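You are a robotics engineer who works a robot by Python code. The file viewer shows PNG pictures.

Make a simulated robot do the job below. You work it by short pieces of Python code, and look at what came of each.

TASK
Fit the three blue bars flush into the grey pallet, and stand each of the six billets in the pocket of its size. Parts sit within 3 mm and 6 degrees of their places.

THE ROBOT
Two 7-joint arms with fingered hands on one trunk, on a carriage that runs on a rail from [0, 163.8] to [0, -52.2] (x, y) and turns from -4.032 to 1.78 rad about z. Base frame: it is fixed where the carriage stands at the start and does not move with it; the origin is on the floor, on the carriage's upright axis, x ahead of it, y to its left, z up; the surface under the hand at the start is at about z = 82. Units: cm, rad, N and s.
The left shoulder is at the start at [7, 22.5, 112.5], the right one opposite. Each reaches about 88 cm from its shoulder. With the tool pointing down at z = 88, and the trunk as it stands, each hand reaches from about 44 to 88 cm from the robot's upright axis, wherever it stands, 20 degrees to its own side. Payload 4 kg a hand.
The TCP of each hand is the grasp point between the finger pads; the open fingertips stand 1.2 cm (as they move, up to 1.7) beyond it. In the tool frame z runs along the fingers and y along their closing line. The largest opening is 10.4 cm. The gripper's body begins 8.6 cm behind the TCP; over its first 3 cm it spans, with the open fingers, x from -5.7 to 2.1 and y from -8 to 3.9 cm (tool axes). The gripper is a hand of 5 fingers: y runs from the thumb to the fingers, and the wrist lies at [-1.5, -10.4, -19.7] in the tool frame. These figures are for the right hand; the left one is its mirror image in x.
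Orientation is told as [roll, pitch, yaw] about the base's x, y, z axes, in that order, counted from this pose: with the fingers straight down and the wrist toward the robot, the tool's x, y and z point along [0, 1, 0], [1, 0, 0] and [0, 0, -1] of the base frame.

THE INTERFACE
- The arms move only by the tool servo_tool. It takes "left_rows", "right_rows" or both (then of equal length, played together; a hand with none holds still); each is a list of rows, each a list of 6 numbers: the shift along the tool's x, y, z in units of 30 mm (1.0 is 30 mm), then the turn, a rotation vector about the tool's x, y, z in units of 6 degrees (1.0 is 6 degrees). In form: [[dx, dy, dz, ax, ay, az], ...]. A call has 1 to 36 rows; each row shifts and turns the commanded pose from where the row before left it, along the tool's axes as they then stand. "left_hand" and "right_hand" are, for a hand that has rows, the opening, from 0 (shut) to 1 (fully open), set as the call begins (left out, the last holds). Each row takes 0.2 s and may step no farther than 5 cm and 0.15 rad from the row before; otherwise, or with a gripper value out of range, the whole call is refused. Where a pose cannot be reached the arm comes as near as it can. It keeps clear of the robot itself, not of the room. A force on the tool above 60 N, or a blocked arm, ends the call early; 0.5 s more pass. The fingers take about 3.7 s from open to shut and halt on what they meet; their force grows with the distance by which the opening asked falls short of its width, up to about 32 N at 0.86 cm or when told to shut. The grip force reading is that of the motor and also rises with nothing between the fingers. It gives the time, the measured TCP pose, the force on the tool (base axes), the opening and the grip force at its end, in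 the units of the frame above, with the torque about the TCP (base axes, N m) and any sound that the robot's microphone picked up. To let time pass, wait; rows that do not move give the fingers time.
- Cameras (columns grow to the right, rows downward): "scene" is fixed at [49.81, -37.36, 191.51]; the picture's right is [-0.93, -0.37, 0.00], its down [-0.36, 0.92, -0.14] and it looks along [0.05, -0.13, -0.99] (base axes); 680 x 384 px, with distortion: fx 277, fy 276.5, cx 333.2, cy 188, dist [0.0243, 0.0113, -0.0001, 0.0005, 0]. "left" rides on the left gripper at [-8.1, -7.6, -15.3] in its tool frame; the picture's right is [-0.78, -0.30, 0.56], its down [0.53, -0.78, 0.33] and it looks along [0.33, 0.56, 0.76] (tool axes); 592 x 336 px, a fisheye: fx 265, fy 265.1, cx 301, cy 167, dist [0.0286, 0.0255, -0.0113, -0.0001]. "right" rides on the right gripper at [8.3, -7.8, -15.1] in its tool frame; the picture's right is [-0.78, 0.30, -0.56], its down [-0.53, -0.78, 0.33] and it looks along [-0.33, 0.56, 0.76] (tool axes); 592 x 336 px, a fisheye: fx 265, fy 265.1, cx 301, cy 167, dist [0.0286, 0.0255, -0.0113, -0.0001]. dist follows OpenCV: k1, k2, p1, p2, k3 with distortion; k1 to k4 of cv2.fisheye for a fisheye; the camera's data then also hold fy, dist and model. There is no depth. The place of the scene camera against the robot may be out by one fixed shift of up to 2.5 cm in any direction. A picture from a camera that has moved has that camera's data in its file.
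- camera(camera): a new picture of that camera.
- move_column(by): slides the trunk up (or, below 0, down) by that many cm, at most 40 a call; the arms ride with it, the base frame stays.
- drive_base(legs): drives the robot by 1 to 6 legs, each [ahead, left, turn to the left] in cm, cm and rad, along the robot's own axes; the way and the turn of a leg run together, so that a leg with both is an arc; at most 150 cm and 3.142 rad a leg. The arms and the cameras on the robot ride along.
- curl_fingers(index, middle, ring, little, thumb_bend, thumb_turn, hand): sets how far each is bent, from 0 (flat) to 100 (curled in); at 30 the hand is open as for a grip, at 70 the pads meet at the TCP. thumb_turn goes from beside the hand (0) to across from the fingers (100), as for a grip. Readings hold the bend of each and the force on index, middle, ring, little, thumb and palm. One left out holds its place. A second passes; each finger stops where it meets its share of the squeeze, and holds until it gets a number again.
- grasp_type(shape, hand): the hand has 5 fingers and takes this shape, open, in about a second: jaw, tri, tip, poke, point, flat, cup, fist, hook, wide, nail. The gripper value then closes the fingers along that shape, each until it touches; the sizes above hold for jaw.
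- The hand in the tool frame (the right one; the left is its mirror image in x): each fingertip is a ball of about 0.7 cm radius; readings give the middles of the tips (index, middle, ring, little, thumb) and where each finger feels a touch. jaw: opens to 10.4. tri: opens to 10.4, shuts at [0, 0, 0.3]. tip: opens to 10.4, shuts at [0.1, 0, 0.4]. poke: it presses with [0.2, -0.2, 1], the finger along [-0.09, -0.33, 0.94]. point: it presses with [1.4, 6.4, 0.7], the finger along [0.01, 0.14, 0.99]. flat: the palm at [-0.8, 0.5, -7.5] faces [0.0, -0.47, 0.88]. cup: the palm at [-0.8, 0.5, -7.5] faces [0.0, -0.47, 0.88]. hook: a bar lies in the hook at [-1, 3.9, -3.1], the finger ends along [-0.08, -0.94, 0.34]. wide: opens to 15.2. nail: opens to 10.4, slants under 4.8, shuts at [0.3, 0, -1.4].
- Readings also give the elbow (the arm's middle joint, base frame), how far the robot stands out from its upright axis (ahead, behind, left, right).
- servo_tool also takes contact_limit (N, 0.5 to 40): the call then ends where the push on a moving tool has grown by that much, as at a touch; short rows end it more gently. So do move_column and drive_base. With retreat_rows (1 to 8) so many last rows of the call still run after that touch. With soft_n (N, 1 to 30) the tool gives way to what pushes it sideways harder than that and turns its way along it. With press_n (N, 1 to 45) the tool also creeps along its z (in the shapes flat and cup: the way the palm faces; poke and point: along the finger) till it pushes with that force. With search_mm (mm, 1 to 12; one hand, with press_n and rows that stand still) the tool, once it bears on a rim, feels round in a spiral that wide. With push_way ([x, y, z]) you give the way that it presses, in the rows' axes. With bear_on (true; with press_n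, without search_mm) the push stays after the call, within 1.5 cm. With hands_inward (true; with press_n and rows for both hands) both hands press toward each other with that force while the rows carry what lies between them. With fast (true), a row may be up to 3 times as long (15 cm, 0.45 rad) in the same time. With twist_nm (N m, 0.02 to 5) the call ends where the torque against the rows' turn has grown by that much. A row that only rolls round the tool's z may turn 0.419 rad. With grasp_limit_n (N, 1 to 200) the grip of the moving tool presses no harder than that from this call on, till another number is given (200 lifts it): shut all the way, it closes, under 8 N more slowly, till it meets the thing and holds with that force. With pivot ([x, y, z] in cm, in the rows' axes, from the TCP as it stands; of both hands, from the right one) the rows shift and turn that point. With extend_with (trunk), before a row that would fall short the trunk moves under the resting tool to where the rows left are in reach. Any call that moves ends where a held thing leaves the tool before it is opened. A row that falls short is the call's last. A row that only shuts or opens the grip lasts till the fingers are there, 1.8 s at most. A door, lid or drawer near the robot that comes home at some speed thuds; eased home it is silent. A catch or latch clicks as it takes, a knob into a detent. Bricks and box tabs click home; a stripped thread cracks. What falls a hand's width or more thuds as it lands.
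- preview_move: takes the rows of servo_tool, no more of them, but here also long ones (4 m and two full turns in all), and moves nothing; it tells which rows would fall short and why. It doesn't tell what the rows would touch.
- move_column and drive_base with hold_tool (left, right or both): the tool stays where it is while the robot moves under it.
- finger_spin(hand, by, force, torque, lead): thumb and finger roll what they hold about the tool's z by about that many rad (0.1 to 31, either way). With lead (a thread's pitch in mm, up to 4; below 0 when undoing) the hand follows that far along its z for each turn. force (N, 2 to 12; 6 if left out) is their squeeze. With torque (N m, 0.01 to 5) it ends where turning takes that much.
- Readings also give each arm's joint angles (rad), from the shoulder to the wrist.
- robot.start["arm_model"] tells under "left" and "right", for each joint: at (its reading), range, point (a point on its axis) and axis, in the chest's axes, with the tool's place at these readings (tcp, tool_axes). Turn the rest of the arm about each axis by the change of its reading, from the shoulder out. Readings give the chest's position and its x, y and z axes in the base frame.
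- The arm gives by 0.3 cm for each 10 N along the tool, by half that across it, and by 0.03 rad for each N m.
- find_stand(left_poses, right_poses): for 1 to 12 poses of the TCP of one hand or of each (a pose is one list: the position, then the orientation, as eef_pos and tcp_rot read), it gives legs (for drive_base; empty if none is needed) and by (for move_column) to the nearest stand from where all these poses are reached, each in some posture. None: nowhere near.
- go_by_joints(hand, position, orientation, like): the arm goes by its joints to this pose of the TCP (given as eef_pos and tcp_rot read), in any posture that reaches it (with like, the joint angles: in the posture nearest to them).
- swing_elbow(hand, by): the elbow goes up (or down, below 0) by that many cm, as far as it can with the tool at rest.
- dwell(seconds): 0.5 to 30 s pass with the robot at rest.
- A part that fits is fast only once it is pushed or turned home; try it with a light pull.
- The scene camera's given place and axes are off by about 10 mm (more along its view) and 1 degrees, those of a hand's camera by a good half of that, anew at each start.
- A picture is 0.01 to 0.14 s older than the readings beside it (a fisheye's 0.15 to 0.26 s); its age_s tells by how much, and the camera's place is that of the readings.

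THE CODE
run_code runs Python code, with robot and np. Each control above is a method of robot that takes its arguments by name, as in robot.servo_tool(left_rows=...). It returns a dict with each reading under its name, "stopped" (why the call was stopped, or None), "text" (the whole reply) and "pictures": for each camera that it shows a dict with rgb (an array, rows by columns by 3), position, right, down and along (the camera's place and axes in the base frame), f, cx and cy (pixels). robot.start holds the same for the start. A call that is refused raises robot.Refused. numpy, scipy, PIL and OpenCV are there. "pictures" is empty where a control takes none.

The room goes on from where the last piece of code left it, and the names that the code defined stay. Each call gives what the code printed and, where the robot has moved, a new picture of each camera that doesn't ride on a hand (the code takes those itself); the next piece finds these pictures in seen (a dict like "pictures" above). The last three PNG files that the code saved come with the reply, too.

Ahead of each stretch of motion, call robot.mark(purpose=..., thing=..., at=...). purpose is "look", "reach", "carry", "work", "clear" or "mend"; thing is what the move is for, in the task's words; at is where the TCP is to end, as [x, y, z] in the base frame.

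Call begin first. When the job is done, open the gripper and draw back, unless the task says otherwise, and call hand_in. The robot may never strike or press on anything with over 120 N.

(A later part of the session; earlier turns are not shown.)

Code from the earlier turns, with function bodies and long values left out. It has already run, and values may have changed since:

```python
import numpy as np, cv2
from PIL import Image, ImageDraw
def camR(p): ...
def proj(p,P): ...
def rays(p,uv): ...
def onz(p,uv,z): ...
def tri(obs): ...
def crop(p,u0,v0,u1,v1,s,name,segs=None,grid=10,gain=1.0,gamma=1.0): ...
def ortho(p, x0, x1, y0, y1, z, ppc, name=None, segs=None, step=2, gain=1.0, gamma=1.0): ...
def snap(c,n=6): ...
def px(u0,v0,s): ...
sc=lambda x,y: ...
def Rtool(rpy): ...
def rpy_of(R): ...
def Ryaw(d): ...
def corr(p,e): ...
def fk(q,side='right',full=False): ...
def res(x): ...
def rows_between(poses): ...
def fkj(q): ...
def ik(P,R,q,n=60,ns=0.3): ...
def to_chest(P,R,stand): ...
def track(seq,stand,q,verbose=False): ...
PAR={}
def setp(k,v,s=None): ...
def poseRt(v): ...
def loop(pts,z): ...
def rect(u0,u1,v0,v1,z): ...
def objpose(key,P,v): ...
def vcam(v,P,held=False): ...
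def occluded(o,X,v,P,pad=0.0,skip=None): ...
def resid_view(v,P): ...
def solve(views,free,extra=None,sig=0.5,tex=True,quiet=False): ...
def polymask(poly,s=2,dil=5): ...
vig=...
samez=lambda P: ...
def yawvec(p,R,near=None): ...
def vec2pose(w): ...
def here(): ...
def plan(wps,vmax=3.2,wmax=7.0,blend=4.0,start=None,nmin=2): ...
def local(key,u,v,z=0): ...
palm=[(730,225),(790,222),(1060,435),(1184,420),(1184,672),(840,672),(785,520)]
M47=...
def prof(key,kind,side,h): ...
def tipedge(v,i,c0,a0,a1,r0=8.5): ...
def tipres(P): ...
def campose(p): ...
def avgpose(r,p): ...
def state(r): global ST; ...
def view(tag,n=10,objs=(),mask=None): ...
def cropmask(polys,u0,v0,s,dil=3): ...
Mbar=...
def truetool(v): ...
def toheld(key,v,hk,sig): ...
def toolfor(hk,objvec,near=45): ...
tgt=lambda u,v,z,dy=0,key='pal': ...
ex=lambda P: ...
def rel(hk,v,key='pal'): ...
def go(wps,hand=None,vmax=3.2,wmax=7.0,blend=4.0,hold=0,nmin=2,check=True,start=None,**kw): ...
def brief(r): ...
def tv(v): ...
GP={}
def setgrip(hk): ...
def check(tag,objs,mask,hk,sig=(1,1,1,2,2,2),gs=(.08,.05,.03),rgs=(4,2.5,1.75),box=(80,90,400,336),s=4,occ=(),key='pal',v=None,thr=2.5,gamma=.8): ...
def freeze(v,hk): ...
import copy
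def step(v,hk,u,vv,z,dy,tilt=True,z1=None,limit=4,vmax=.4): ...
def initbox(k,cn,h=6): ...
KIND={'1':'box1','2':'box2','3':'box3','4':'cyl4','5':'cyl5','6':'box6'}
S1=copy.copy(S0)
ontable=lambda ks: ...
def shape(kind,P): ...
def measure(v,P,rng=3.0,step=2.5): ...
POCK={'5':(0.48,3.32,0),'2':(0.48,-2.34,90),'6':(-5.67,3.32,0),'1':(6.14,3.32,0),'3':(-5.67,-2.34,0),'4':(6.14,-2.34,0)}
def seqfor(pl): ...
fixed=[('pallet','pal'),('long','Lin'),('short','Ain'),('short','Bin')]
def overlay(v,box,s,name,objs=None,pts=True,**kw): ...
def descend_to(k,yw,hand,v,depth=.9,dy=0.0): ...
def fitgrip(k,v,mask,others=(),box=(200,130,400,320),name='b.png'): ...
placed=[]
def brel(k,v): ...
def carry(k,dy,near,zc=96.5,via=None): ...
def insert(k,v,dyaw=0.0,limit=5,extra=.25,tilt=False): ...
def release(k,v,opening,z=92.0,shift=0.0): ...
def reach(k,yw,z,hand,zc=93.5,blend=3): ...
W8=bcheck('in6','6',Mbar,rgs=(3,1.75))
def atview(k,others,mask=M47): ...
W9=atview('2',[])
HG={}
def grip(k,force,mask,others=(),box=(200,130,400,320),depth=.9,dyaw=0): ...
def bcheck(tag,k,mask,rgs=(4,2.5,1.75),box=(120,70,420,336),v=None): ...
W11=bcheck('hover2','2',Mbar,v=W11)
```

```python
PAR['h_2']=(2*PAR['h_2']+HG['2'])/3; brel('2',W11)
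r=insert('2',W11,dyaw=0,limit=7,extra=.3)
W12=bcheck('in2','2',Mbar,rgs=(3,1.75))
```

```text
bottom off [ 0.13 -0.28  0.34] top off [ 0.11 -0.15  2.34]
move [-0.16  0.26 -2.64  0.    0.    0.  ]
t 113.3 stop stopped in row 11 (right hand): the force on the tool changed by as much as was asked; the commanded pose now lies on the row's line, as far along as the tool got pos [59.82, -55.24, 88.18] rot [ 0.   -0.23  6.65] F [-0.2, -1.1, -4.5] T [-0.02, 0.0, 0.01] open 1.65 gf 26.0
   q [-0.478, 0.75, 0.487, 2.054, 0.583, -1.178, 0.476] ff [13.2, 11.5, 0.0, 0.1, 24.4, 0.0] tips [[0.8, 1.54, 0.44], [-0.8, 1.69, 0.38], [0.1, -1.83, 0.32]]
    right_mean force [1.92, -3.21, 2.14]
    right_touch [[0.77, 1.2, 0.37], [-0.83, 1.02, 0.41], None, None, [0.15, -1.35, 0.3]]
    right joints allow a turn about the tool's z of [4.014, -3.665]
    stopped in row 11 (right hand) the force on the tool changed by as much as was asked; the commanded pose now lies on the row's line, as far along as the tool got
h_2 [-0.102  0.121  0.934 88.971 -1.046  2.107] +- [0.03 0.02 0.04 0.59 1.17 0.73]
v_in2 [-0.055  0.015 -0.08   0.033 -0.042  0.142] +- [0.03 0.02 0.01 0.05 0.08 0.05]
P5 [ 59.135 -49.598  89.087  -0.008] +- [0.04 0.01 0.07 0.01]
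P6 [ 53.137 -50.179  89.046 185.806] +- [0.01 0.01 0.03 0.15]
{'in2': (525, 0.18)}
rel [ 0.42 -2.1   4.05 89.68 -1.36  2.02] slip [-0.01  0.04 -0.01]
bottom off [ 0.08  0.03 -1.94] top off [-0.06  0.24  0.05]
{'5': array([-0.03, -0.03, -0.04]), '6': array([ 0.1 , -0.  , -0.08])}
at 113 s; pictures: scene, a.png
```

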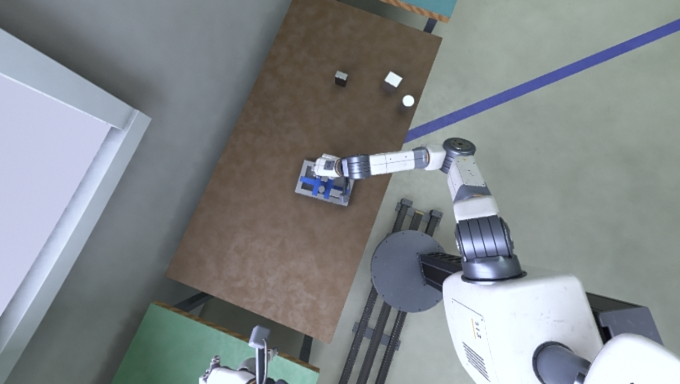

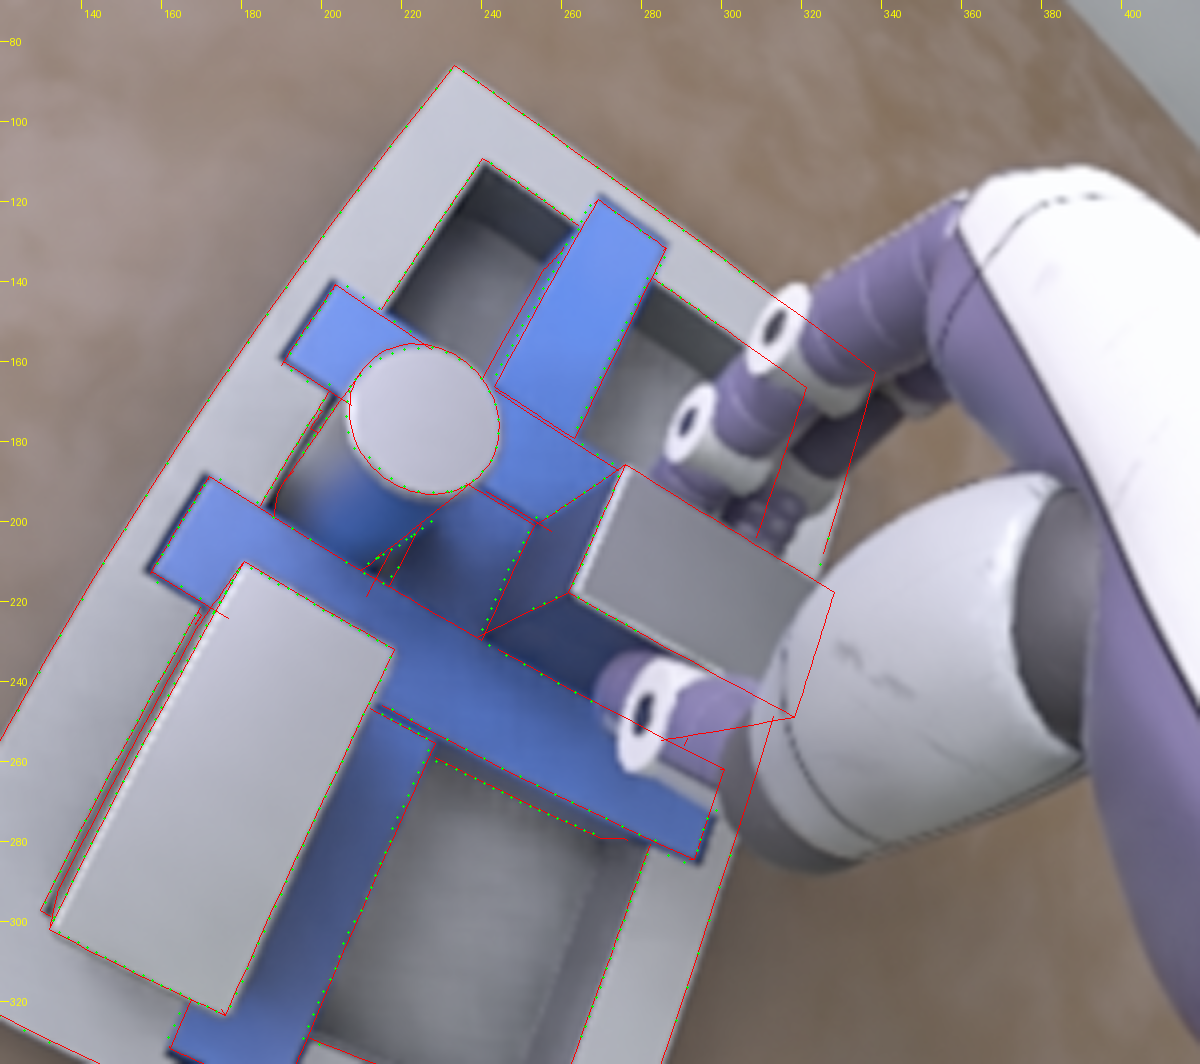

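```python
release('2',W12,.44)
PAR['B1'][:3]=[68.6,-94.45,88.08]
r=reach('1',-91,87.2,None,zc=94)
W13=atview('1',[])
```

```text
t 116.2 stop None pos [59.8, -55.06, 91.93] rot [ 0.   -0.34  6.65] F [0.4, 0.6, 0.0] T [0.0, 0.01, -0.01] open 4.54 gf 0.0
   q [-0.475, 0.791, 0.552, 2.114, 0.644, -1.269, 0.489] ff [0.0, 0.0, 0.1, 0.0, 0.0, 0.0] tips [[0.83, 2.97, 0.47], [-0.92, 3.03, 0.38], [-0.07, -3.06, 0.37]]
    right joints allow a turn about the tool's z of [1.047, -3.665]
t 120.4 stop None pos [68.75, -94.54, 87.27] rot [ -0.52  -0.06 -90.76] F [0.0, -0.3, 0.2] T [-0.01, -0.02, 0.02] open 4.54 gf 0.0
   q [0.311, 1.049, 0.375, 0.6, 0.098, -1.29, 1.274] ff [0.0, 0.0, 0.1, 0.0, 0.0, 0.0] tips [[0.83, 2.97, 0.47], [-0.92, 3.03, 0.38], [-0.07, -3.06, 0.37]]
    right_mean force [-0.13, -0.03, 0.14]
    right joints allow a turn about the tool's z of [0.175, -1.571]
   rows 21 err [ 0.06 -0.02  0.03  0.25 -0.55 -0.11]
B1 [ 68.835 -94.547  88.084  -1.699] +- [0.06 0.06 0.03 0.27]
v_at1 [-0.004  0.007  0.01  -0.045 -0.023 -0.022] +- [0.05 0.05 0.04 0.07 0.07 0.07]
{'at1': (93, 0.17)}
h_1 [ 0.09  0.17  0.87 89.06  0.07 -0.56]
at 120 s; pictures: scene, a.png
```

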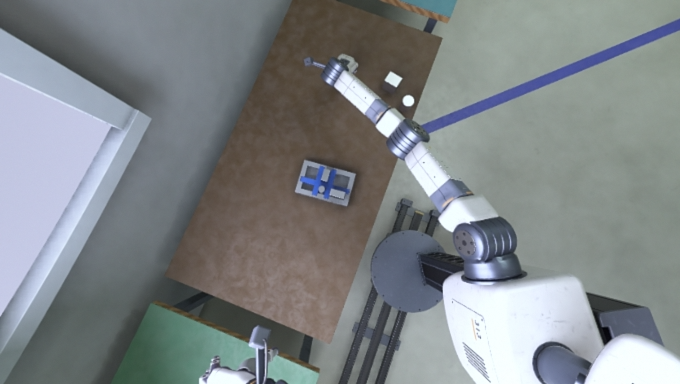

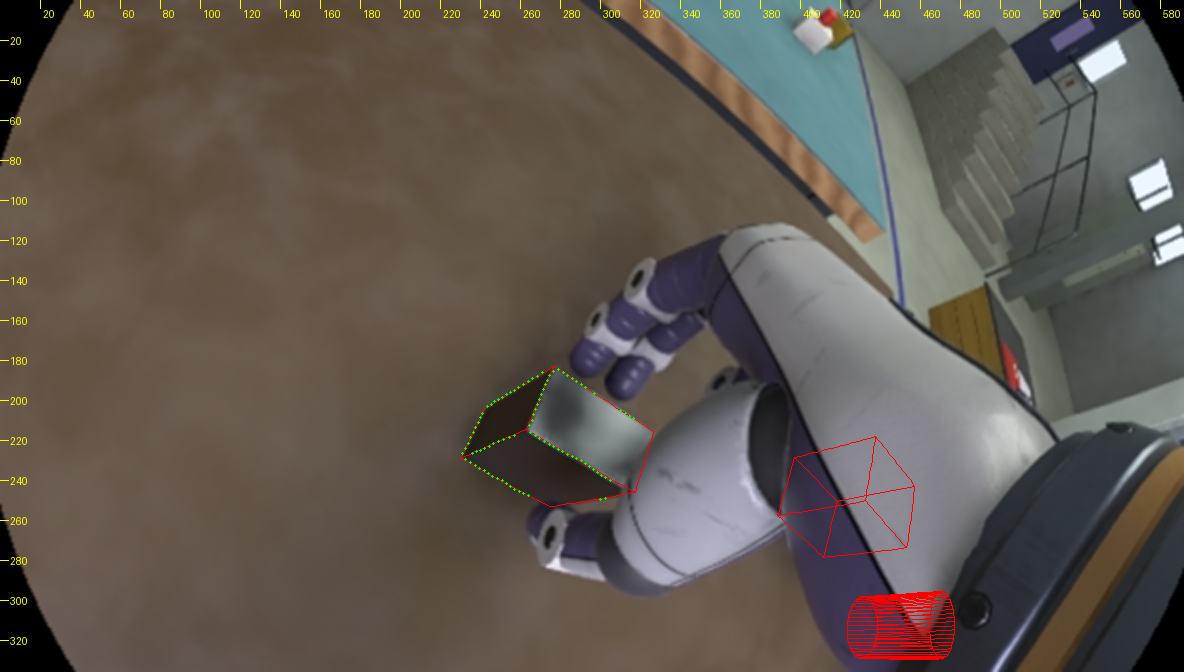

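```python
setp('box1',PAR['box2'],.02)
W14=grip('1',26,Mbar,dyaw=-1)
assert ST['right_grasp_force']>20 and abs(PAR['h_1'][3]-90)<4
r=carry('1',0,-84,zc=95.3)
W15=bcheck('hover1','1',Mbar)
```

```text
t 122.3 stop None pos [68.82, -94.6, 87.26] rot [ -0.52  -0.11 -91.79] F [-0.2, -1.9, -0.6] T [-0.04, 0.01, -0.03] open 1.67 gf 26.2
   q [0.351, 1.052, 0.353, 0.562, 0.082, -1.283, 1.285] ff [14.3, 11.8, 0.1, 0.0, 25.0, 0.1] tips [[0.85, 1.56, 0.4], [-1.04, 1.64, 0.37], [0.05, -1.83, 0.3]]
    right_mean force [0.02, -1.12, 0.1]
    right_touch [[0.92, 1.17, 0.39], [-1.0, 1.16, 0.43], None, None, [-0.03, -1.34, 0.25]]
    right joints allow a turn about the tool's z of [0.175, -1.571]
G1 [ 68.747 -94.519  88.086  -2.25   -0.037  -0.043] +- [0.06 0.06 0.02 0.32 0.09 0.09]
box1 [4.42  2.423 5.921] +- [0.02 0.02 0.05]
v_grip1 [-0.006  0.001  0.005 -0.02   0.003 -0.017] +- [0.05 0.05 0.05 0.07 0.07 0.07]
{'grip1': (65, 0.1)}
h_1 [-0.06 -0.05  0.82 89.57  0.09 -0.6 ]
[ 64.83918463 -49.04210354  90.79773877 -83.74815432  -0.60304473  -0.08366013]
t 128.0 stop None pos [64.96, -49.09, 90.67] rot [ -0.34  -0.11 -83.77] F [-0.3, -0.4, -5.6] T [-0.01, 0.03, 0.0] open 1.53 gf 25.8
   q [0.969, 1.091, -1.21, 1.634, 0.915, -1.939, 2.48] ff [14.0, 11.3, 0.1, 0.0, 25.3, 0.1] tips [[1.07, 1.51, 0.37], [-0.76, 1.68, 0.4], [0.05, -1.83, 0.3]]
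    right_mean force [0.18, 0.09, -5.35]
    right_touch [[1.01, 1.15, 0.42], [-0.89, 1.21, 0.36], None, None, [0.18, -1.39, 0.31]]
    right joints allow a turn about the tool's z of [0.698, -2.094]
   rows 24 err [ 0.09  0.03 -0.1  -0.1   0.1  -0.03]
h_1 [-0.213  0.003  0.809 90.322  0.741 -1.411] +- [0.02 0.02 0.04 0.33 0.2  0.18]
v_hover1 [-0.043 -0.025  0.021 -0.023 -0.019 -0.005] +- [0.04 0.04 0.03 0.08 0.09 0.05]
P5 [ 59.125 -49.647  89.073  -0.008] +- [0.15 0.15 0.1  0.01]
P6 [ 53.229 -50.112  89.099 185.814] +- [0.09 0.04 0.07 0.33]
P2 [ 59.662 -54.962  89.069  95.805] +- [0.07 0.15 0.09 1.76]
{'hover1': (239, 0.14)}
rel [ 6.33  3.49  6.35  0.65  0.66 -0.92] slip [-0.17  0.07 -0.02]
bottom off [0.28 0.24 0.35] top off [0.19 0.17 2.35]
{'5': array([-0.04, -0.08, -0.05]), '6': array([ 0.19,  0.06, -0.02]), '2': array([-0.05,  0.24, -0.05])}
at 128 s; pictures: scene, b.png, a.png
```

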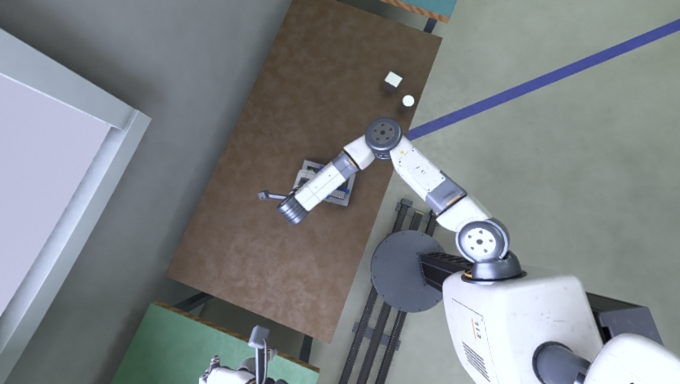

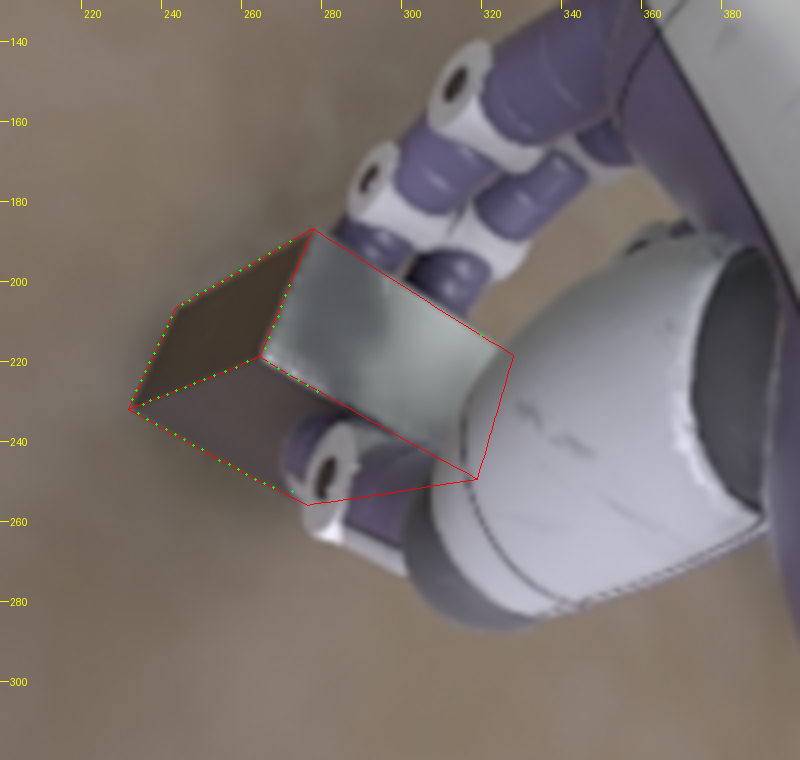

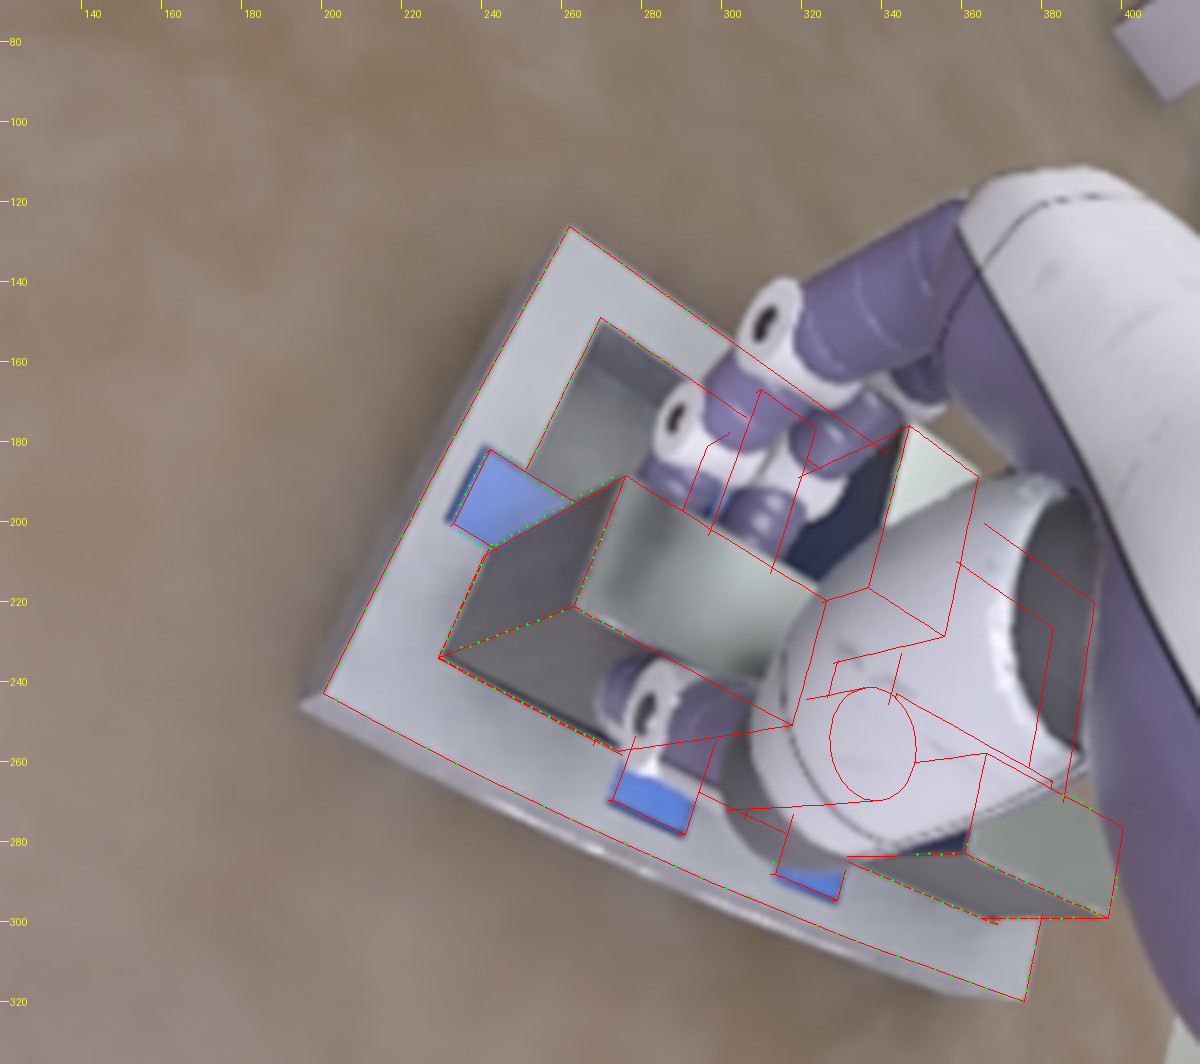

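```python
bx=(220,175,300,265)
hfit=PAR['h_1'].copy()
I1=crop(W14,*bx,8,None,gamma=.6); I2=crop(W15,*bx,8,None,gamma=.6)
PAR['h_1']=HG['1'].copy(); brel('1',W15); I3=overlay(W15,bx,8,None,pts=False,gamma=.6); PAR['h_1']=hfit.copy(); I4=overlay(W15,bx,8,None,pts=False,gamma=.6)
I=Image.new('RGB',(1280,1440))
for i,m in enumerate([I1,I2,I3,I4]): I.paste(m,(640*(i%2),720*(i//2)))
I.save('a.png')
```

```text
bottom off [0.15 0.01 0.36] top off [0.13 0.01 2.36]
at 128 s; pictures: a.png
```

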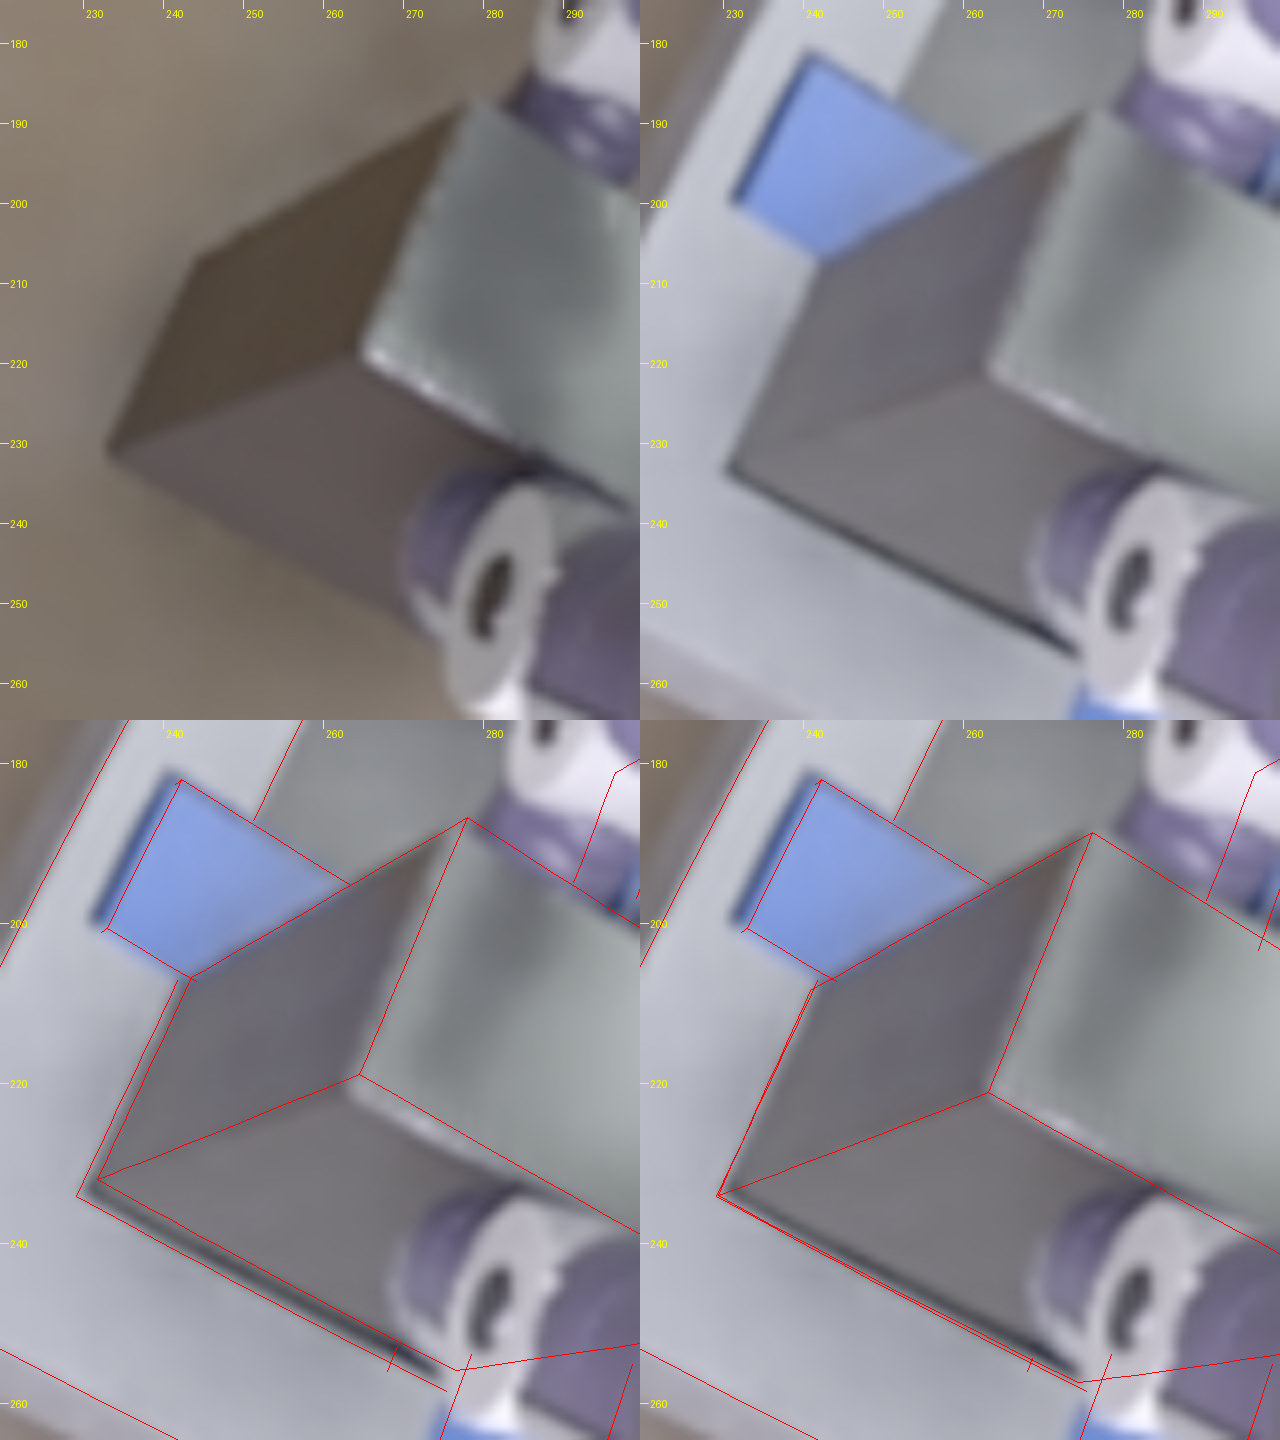

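```python
def insert2(k,v,du,dv,dyaw=0.0,limit=7,extra=.3,du2=0,dv2=0):
    w=rel('h_'+k,v); zb=w[2]-6; Rp,_=poseRt(PAR['pal']); s=yawvec(*truetool(v),near=0)
    w1=s+np.r_[Rp@[du,dv,min(0,.25-zb)],dyaw,0,0]; w2=w1+np.r_[Rp@[du2,dv2,0],0,0,0]; w2[2]=s[2]-zb-2-extra; print('move',(w2-s).round(2))
    rows=rows_between([vec2pose(x) for x in [s,w1]+[w1+(w2-w1)*f for f in (.04,.15,.33,.52,.7,.84,.93,1,1,1)]])
    print(robot.preview_move(right_rows=rows)['text'].split('\n')[0])
    r=robot.servo_tool(right_rows=rows,contact_limit=limit); brief(r); return r
r=insert2('1',W15,-.21,-.08,-.4,dv2=-.04)
W16=bcheck('in1','1',Mbar,rgs=(3,1.75))
```

```text
move [-0.2  -0.14 -2.65 -0.4   0.    0.  ]
every row is in reach
t 130.3 stop None pos [64.71, -49.07, 88.3] rot [ -0.4   -0.06 -84.4 ] F [1.5, -0.6, -0.2] T [-0.03, -0.01, 0.03] open 1.54 gf 26.0
   q [0.927, 1.072, -1.216, 1.606, 0.897, -1.899, 2.503] ff [15.1, 11.5, 0.0, 0.1, 25.7, 0.0] tips [[1.07, 1.51, 0.37], [-0.76, 1.68, 0.4], [0.13, -1.79, 0.25]]
    right_mean force [0.31, -0.79, -1.83]
    right_touch [[0.92, 1.11, 0.43], [-0.85, 1.07, 0.37], None, None, [0.13, -1.38, 0.27]]
    right joints allow a turn about the tool's z of [0.698, -1.92]
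h_1 [-0.129  0.048  0.799 91.198 -1.918 -0.537] +- [0.03 0.02 0.04 0.47 0.85 0.67]
v_in1 [ 0.076  0.064  0.06  -0.009  0.02  -0.022] +- [0.04 0.03 0.02 0.07 0.08 0.05]
P5 [ 59.125 -49.647  89.073  -0.008] +- [0.15 0.15 0.1  0.01]
P6 [ 53.18  -50.132  89.06  185.609] +- [0.09 0.04 0.08 0.3 ]
P2 [ 59.649 -54.963  89.073  95.501] +- [0.15 0.15 0.1  2.  ]
{'in1': (223, 0.13)}
rel [ 6.03  3.36  3.94  0.97 -1.99 -0.03] slip [-0.03  0.1  -0.02]
bottom off [-0.1  -0.17 -2.05] top off [-0.11  0.04 -0.06]
{'5': array([-0.04, -0.08, -0.05]), '6': array([ 0.14,  0.04, -0.06]), '2': array([-0.06,  0.24, -0.05])}
at 130 s; pictures: scene, a.png
```

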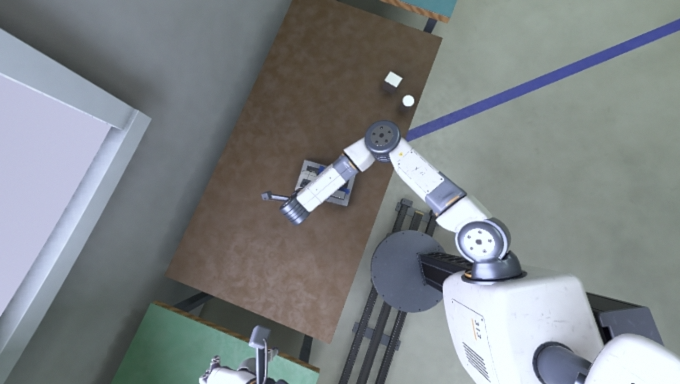

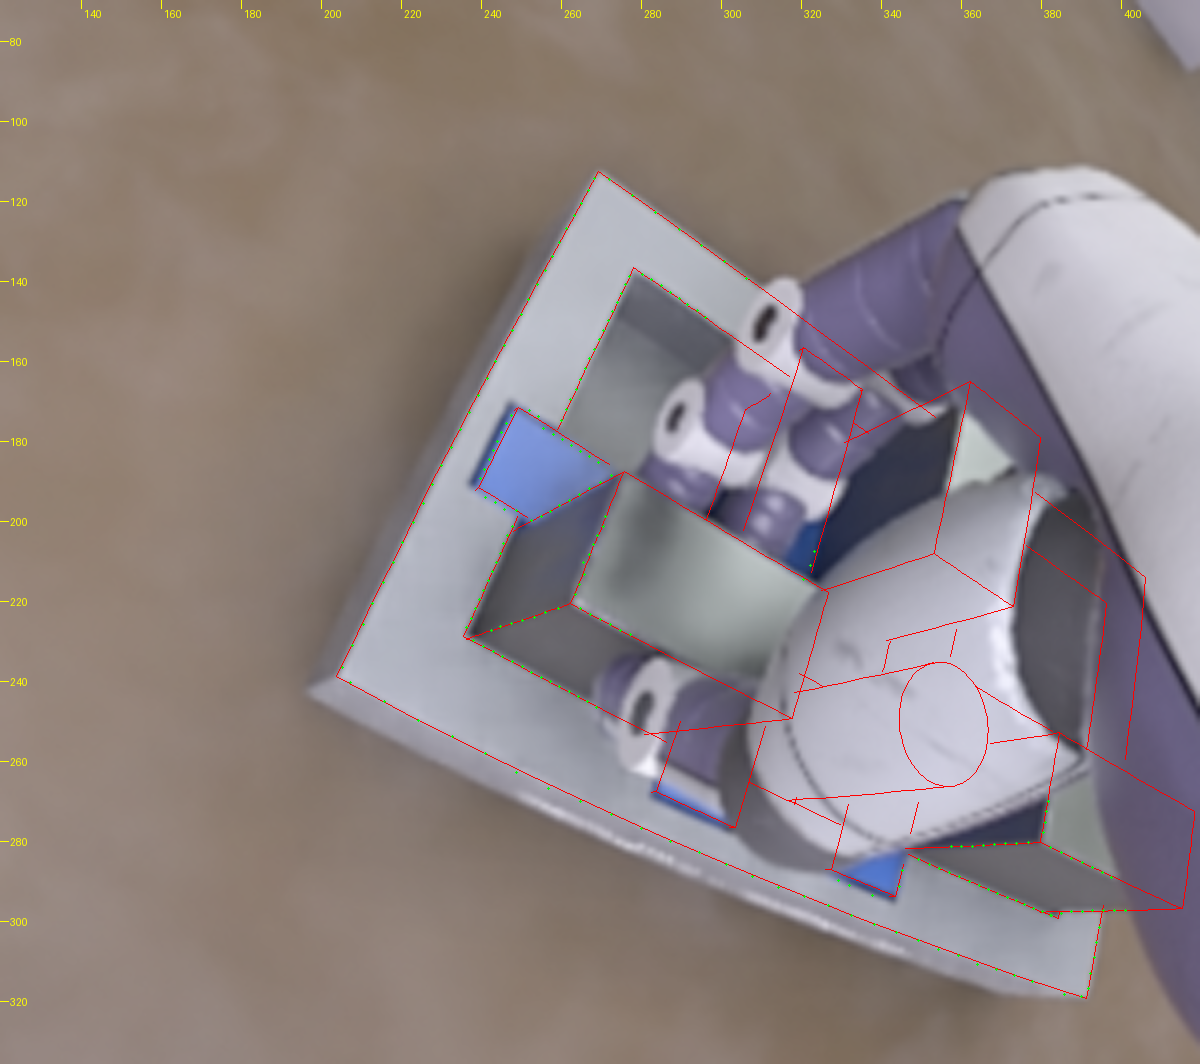

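```python
release('1',W16,.42)
setp('P2',np.r_[local('pal',.48,-2.34,3.95),PAR['pal'][3]+90],[.15,.15,.1,2])
Wx=copy.copy(W9); Wx['objs']=[('box3','B3')]; setp('B3',PAR['B3'],[.3,.3,.03,3])
for rg in (4,2): measure(Wx,PAR,rg); solve([Wx,S1],['B3'])
b=PAR['B3']; p=local('pal',*POCK['3'][:2])
print(robot.preview_move(right_rows=rows_between([state(ST)]+[(s[:3],Ryaw(s[3])) for s in seqfor([('3',b[3],6),('4',-20,-20)])]))['text'])
r=reach('3',PAR['B3'][3],87.25,.73,zc=94)
Mwide=polymask([(580,335),(605,285),(645,250)]+palm+[(650,610),(515,610),(508,555),(535,522),(605,520),(635,440),(700,395),(690,335),(625,375)])|vig
W17=atview('3',[],Mwide)
```

```text
t 133.7 stop None pos [64.81, -49.22, 91.59] rot [  0.     0.   -84.22] F [-0.5, -0.1, 0.1] T [0.01, -0.02, 0.02] open 4.47 gf 0.0
   q [0.962, 1.103, -1.18, 1.658, 0.916, -1.963, 2.489] ff [0.1, 0.0, 0.0, 0.0, 0.0, 0.0] tips [[0.88, 3.0, 0.41], [-0.9, 2.9, 0.43], [0.02, -3.01, 0.35]]
    right joints allow a turn about the tool's z of [0.524, -2.094]
B3 [  49.279 -100.166   88.111  -11.737] +- [0.02 0.05 0.03 0.57]
{'at2': (24, 0.12), 'S1': (146, 0.14)}
B3 [  49.282 -100.141   88.113  -11.565] +- [0.02 0.05 0.03 0.51]
{'at2': (19, 0.07), 'S1': (146, 0.13)}
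every row is in reach
right fingertips at the last pose, as now bent (base frame): [[68.4, -54.7, 88.1], [67.8, -56.4, 88.1], [63.8, -56.7, 94.0], [63.2, -57.8, 94.7], [62.5, -53.6, 88.2]]
t 138.6 stop None pos [49.31, -100.24, 87.22] rot [  0.17  -0.11 -11.8 ] F [0.5, 0.0, -0.8] T [-0.02, 0.02, 0.0] open 7.47 gf 0.1
   q [1.04, 1.934, -2.337, 1.079, 0.653, 0.469, 1.461] ff [0.0, 0.0, 0.0, 0.0, 0.0, 0.0] tips [[0.89, 4.47, 0.35], [-0.86, 4.43, 0.43], [-0.01, -4.55, 0.26]]
    right_mean force [-0.16, -0.31, 0.29]
    right joints allow a turn about the tool's z of [2.618, -0.349]
   rows 24 err [-0.03 -0.05 -0.06 -0.18  0.1  -0.1 ]
B3 [  49.078 -100.421   88.095  -11.41 ] +- [0.06 0.06 0.03 0.19]
v_at3 [ 0.024 -0.022 -0.038  0.054 -0.09   0.078] +- [0.05 0.05 0.04 0.07 0.06 0.07]
{'at3': (93, 0.23)}
h_3 [-0.13 -0.3   0.87  0.33 -0.23  0.12]
at 139 s; pictures: scene, a.png
```

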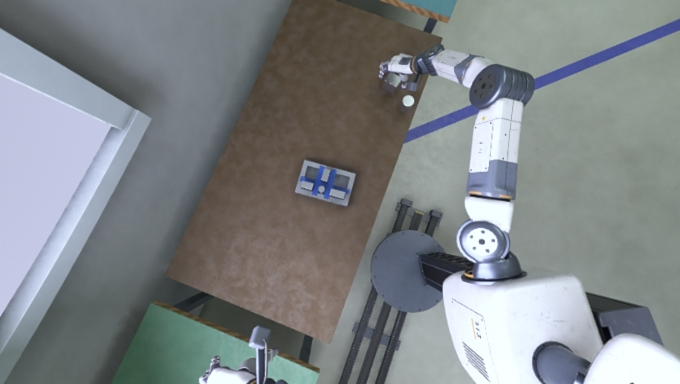

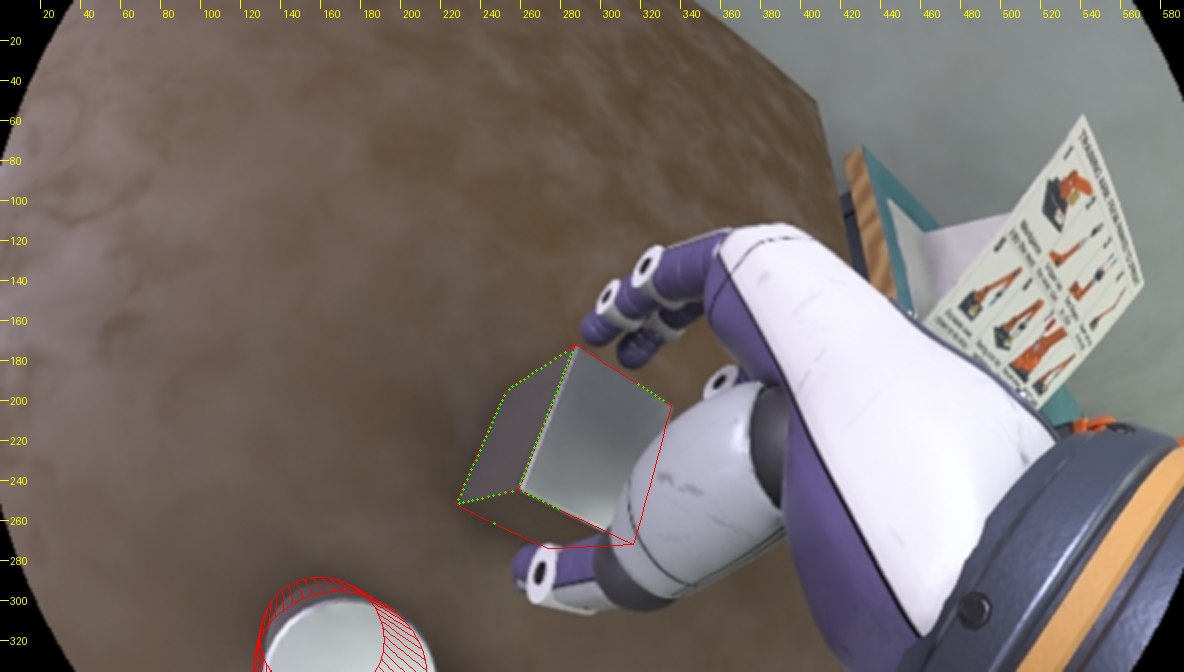

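```python
setp('box3',[5.42,4.42,5.93],.02)
M54=polymask([(568,350),(592,300),(640,252)]+palm+[(650,603),(533,578),(523,525),(545,505),(612,515),(635,440),(700,395),(690,345),(625,392)],dil=3)|vig
W18=grip('3',24,M54)
h=yawvec(*state(ST),near=0); w=toolfor('h_3',tgt(*POCK['3'][:2],6.5,0),near=6); a=h.copy();a[2]=93.8;b=w.copy();b[2]=93.8
print(robot.preview_move(right_rows=plan([a,b,w-[0,0,2.7,0,0,0]],start=h,vmax=3,blend=2.5)[0])['text'])
```

```text
t 140.5 stop None pos [49.16, -100.33, 87.21] rot [  0.17  -0.06 -11.8 ] F [-0.1, 0.1, -0.4] T [0.02, 0.08, 0.03] open 4.62 gf 24.1
   q [1.051, 1.929, -2.354, 1.065, 0.656, 0.48, 1.461] ff [10.9, 11.2, 0.1, 0.1, 22.1, 0.0] tips [[0.87, 3.2, 0.4], [-0.85, 3.18, 0.38], [0.01, -3.24, 0.38]]
    right_mean force [0.09, 0.08, -0.01]
    right_touch [[0.9, 2.67, 0.41], [-0.83, 2.81, 0.35], None, None, [-0.02, -2.82, 0.34]]
    right joints allow a turn about the tool's z of [2.618, -0.349]
G3 [  49.161 -100.34    88.097  -11.147   -0.074    0.021] +- [0.06 0.06 0.02 0.18 0.09 0.09]
box3 [5.419 4.427 5.909] +- [0.02 0.02 0.05]
v_grip3 [-0.003  0.006  0.007  0.015 -0.025  0.024] +- [0.05 0.05 0.05 0.07 0.07 0.07]
{'grip3': (92, 0.12)}
h_3 [-0.   -0.01  0.95  0.61 -0.27  0.08]
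every row is in reach
right fingertips at the last pose, as now bent (base frame): [[56.5, -54.7, 87.6], [56.7, -56.5, 87.6], [52.9, -58.5, 93.9], [53.0, -59.6, 94.4], [50.2, -56.2, 87.7]]
at 140 s; pictures: scene, b.png
```

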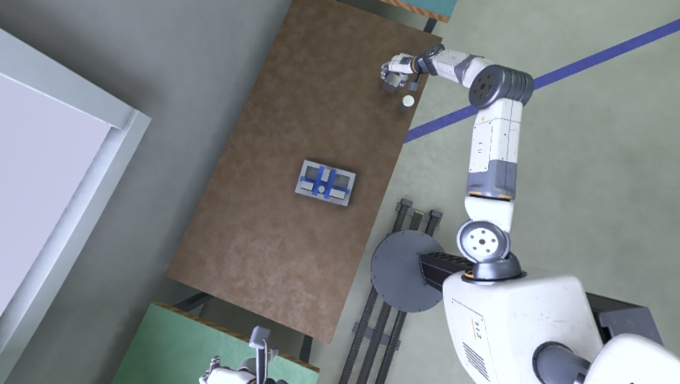

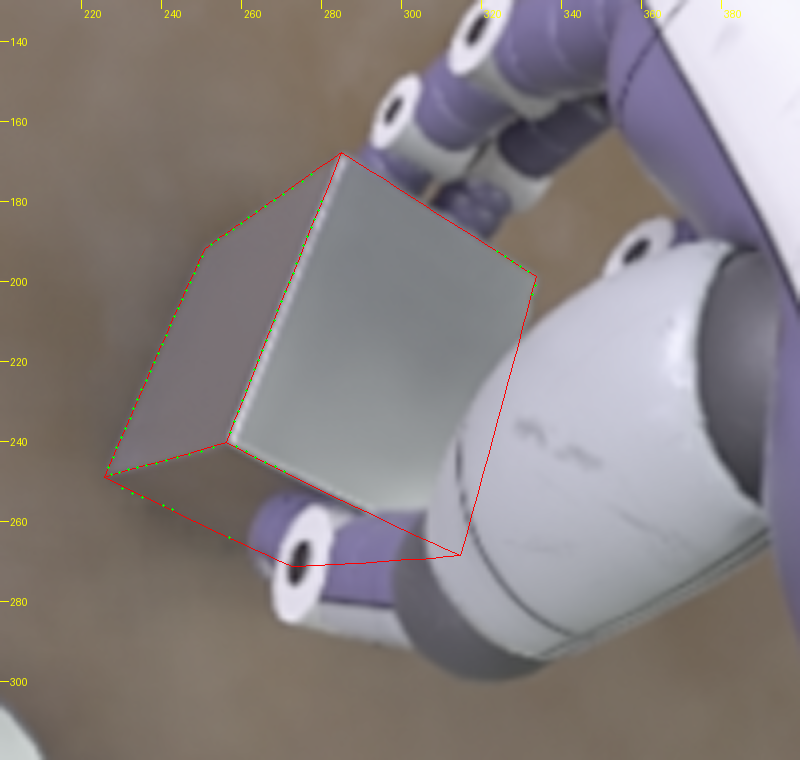

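```python
r=carry('3',0,6,zc=95)
W19=bcheck('hover3','3',M54)
```

```text
[ 53.61839509 -55.80825937  90.67584774   5.21754228   0.27540904  -0.0812173 ]
t 145.6 stop None pos [53.58, -55.86, 90.63] rot [ 0.23 -0.11  5.39] F [0.2, 0.1, -3.5] T [-0.01, -0.01, 0.0] open 4.43 gf 24.0
   q [0.777, 1.869, -1.527, 2.278, 0.335, -0.705, 1.635] ff [11.8, 11.6, 0.0, 0.0, 23.3, 0.0] tips [[0.87, 3.2, 0.4], [-0.84, 3.16, 0.38], [0.06, -3.22, 0.31]]
    right_mean force [0.19, -0.51, -4.13]
    right_touch [[0.85, 2.79, 0.39], [-0.74, 2.81, 0.43], None, None, [0.14, -2.65, 0.29]]
    right joints allow a turn about the tool's z of [1.92, -5.76]
   rows 24 err [-0.12  0.01 -0.03  0.18 -0.09 -0.02]
h_3 [ 0.004  0.063  0.922 -0.201 -0.01  -0.168] +- [0.01 0.01 0.03 0.15 0.1  0.15]
v_hover3 [ 0.063  0.058 -0.042  0.012 -0.006  0.075] +- [0.04 0.03 0.02 0.07 0.08 0.06]
P5 [ 59.18  -49.599  89.073  -0.008] +- [0.06 0.01 0.07 0.01]
P6 [ 53.165 -50.153  89.106 185.879] +- [0.02 0.01 0.04 0.18]
P2 [ 59.702 -55.051  89.072  95.831] +- [0.07 0.02 0.08 0.56]
P1 [ 64.665 -48.989  89.113   6.017] +- [0.07 0.01 0.07 0.36]
{'hover3': (521, 0.14)}
rel [-5.83 -2.3   6.49 -0.68  0.23 -0.3 ] slip [ 0.01  0.07 -0.03]
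bottom off [-0.13  0.06  0.49] top off [-0.16  0.04  2.49]
{'5': array([ 0.02, -0.04, -0.05]), '6': array([ 0.13,  0.02, -0.02]), '2': array([-0.02,  0.15, -0.05]), '1': array([-0.13,  0.01, -0.01])}
at 146 s; pictures: scene, a.png
```

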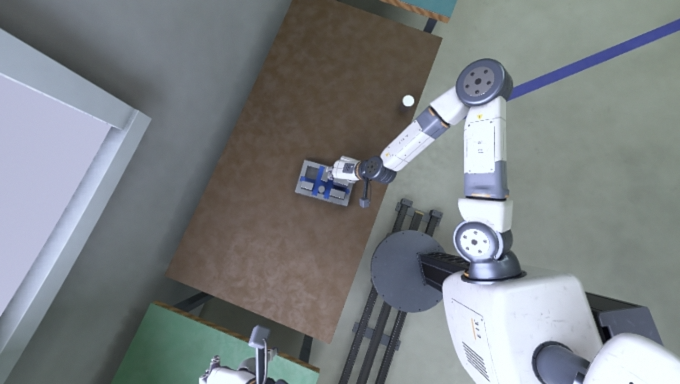

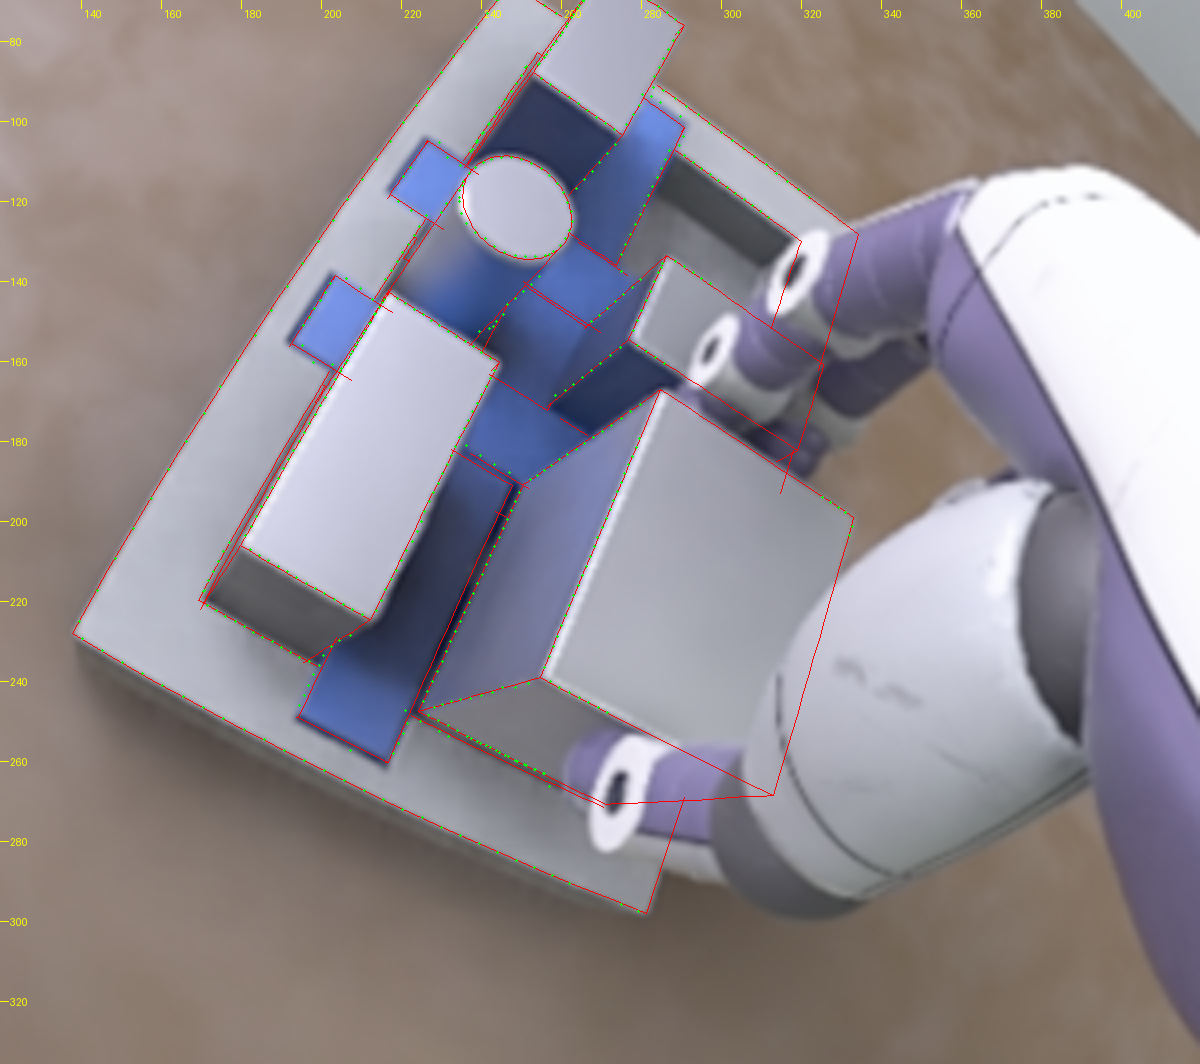

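```python
r=insert2('3',W19,.14,-.04,.65,limit=6)
W20=bcheck('in3','3',M54,rgs=(3,1.75))
```

```text
move [ 0.14 -0.03 -2.79  0.65  0.    0.  ]
every row is in reach
t 147.7 stop stopped in row 8 (right hand): the force on the tool changed by as much as was asked; the commanded pose now lies on the row's line, as far along as the tool got pos [53.45, -55.81, 88.62] rot [ 0.17 -0.29  5.9 ] F [1.6, -0.1, -4.8] T [-0.03, -0.09, -0.02] open 4.44 gf 23.7
   q [0.773, 1.82, -1.578, 2.239, 0.248, -0.698, 1.698] ff [11.7, 13.7, 0.0, 0.1, 22.9, 0.0] tips [[0.87, 3.2, 0.4], [-0.84, 3.16, 0.38], [0.06, -3.22, 0.31]]
    right_touch [[0.98, 2.73, 0.36], [-0.81, 2.81, 0.4], None, None, [0.04, -2.74, 0.34]]
    right joints allow a turn about the tool's z of [1.92, -5.76]
    stopped in row 8 (right hand) the force on the tool changed by as much as was asked; the commanded pose now lies on the row's line, as far along as the tool got
h_3 [ 0.002  0.047  0.928 -0.065 -0.09  -0.03 ] +- [0.02 0.01 0.03 0.19 0.27 0.37]
v_in3 [ 0.016  0.022  0.115 -0.012 -0.078  0.079] +- [0.04 0.03 0.02 0.07 0.08 0.06]
P5 [ 59.056 -49.599  89.166  -0.008] +- [0.07 0.01 0.07 0.01]
P6 [ 53.173 -50.152  89.077 185.763] +- [0.02 0.01 0.03 0.15]
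P2 [ 59.909 -55.044  89.146  95.824] +- [0.09 0.02 0.08 0.49]
P1 [ 64.648 -48.974  89.124   5.854] +- [0.07 0.01 0.06 0.35]
{'in3': (491, 0.12)}
rel [-5.77 -2.28  4.33 -0.07  0.14 -0.28] slip [ 0.01  0.06 -0.02]
bottom off [-0.07  0.08 -1.67] top off [-0.1   0.06  0.33]
{'5': array([-0.11, -0.02,  0.04]), '6': array([ 0.13,  0.02, -0.05]), '2': array([0.19, 0.13, 0.02]), '1': array([-0.14,  0.03,  0.  ])}
at 148 s; pictures: scene, a.png
```

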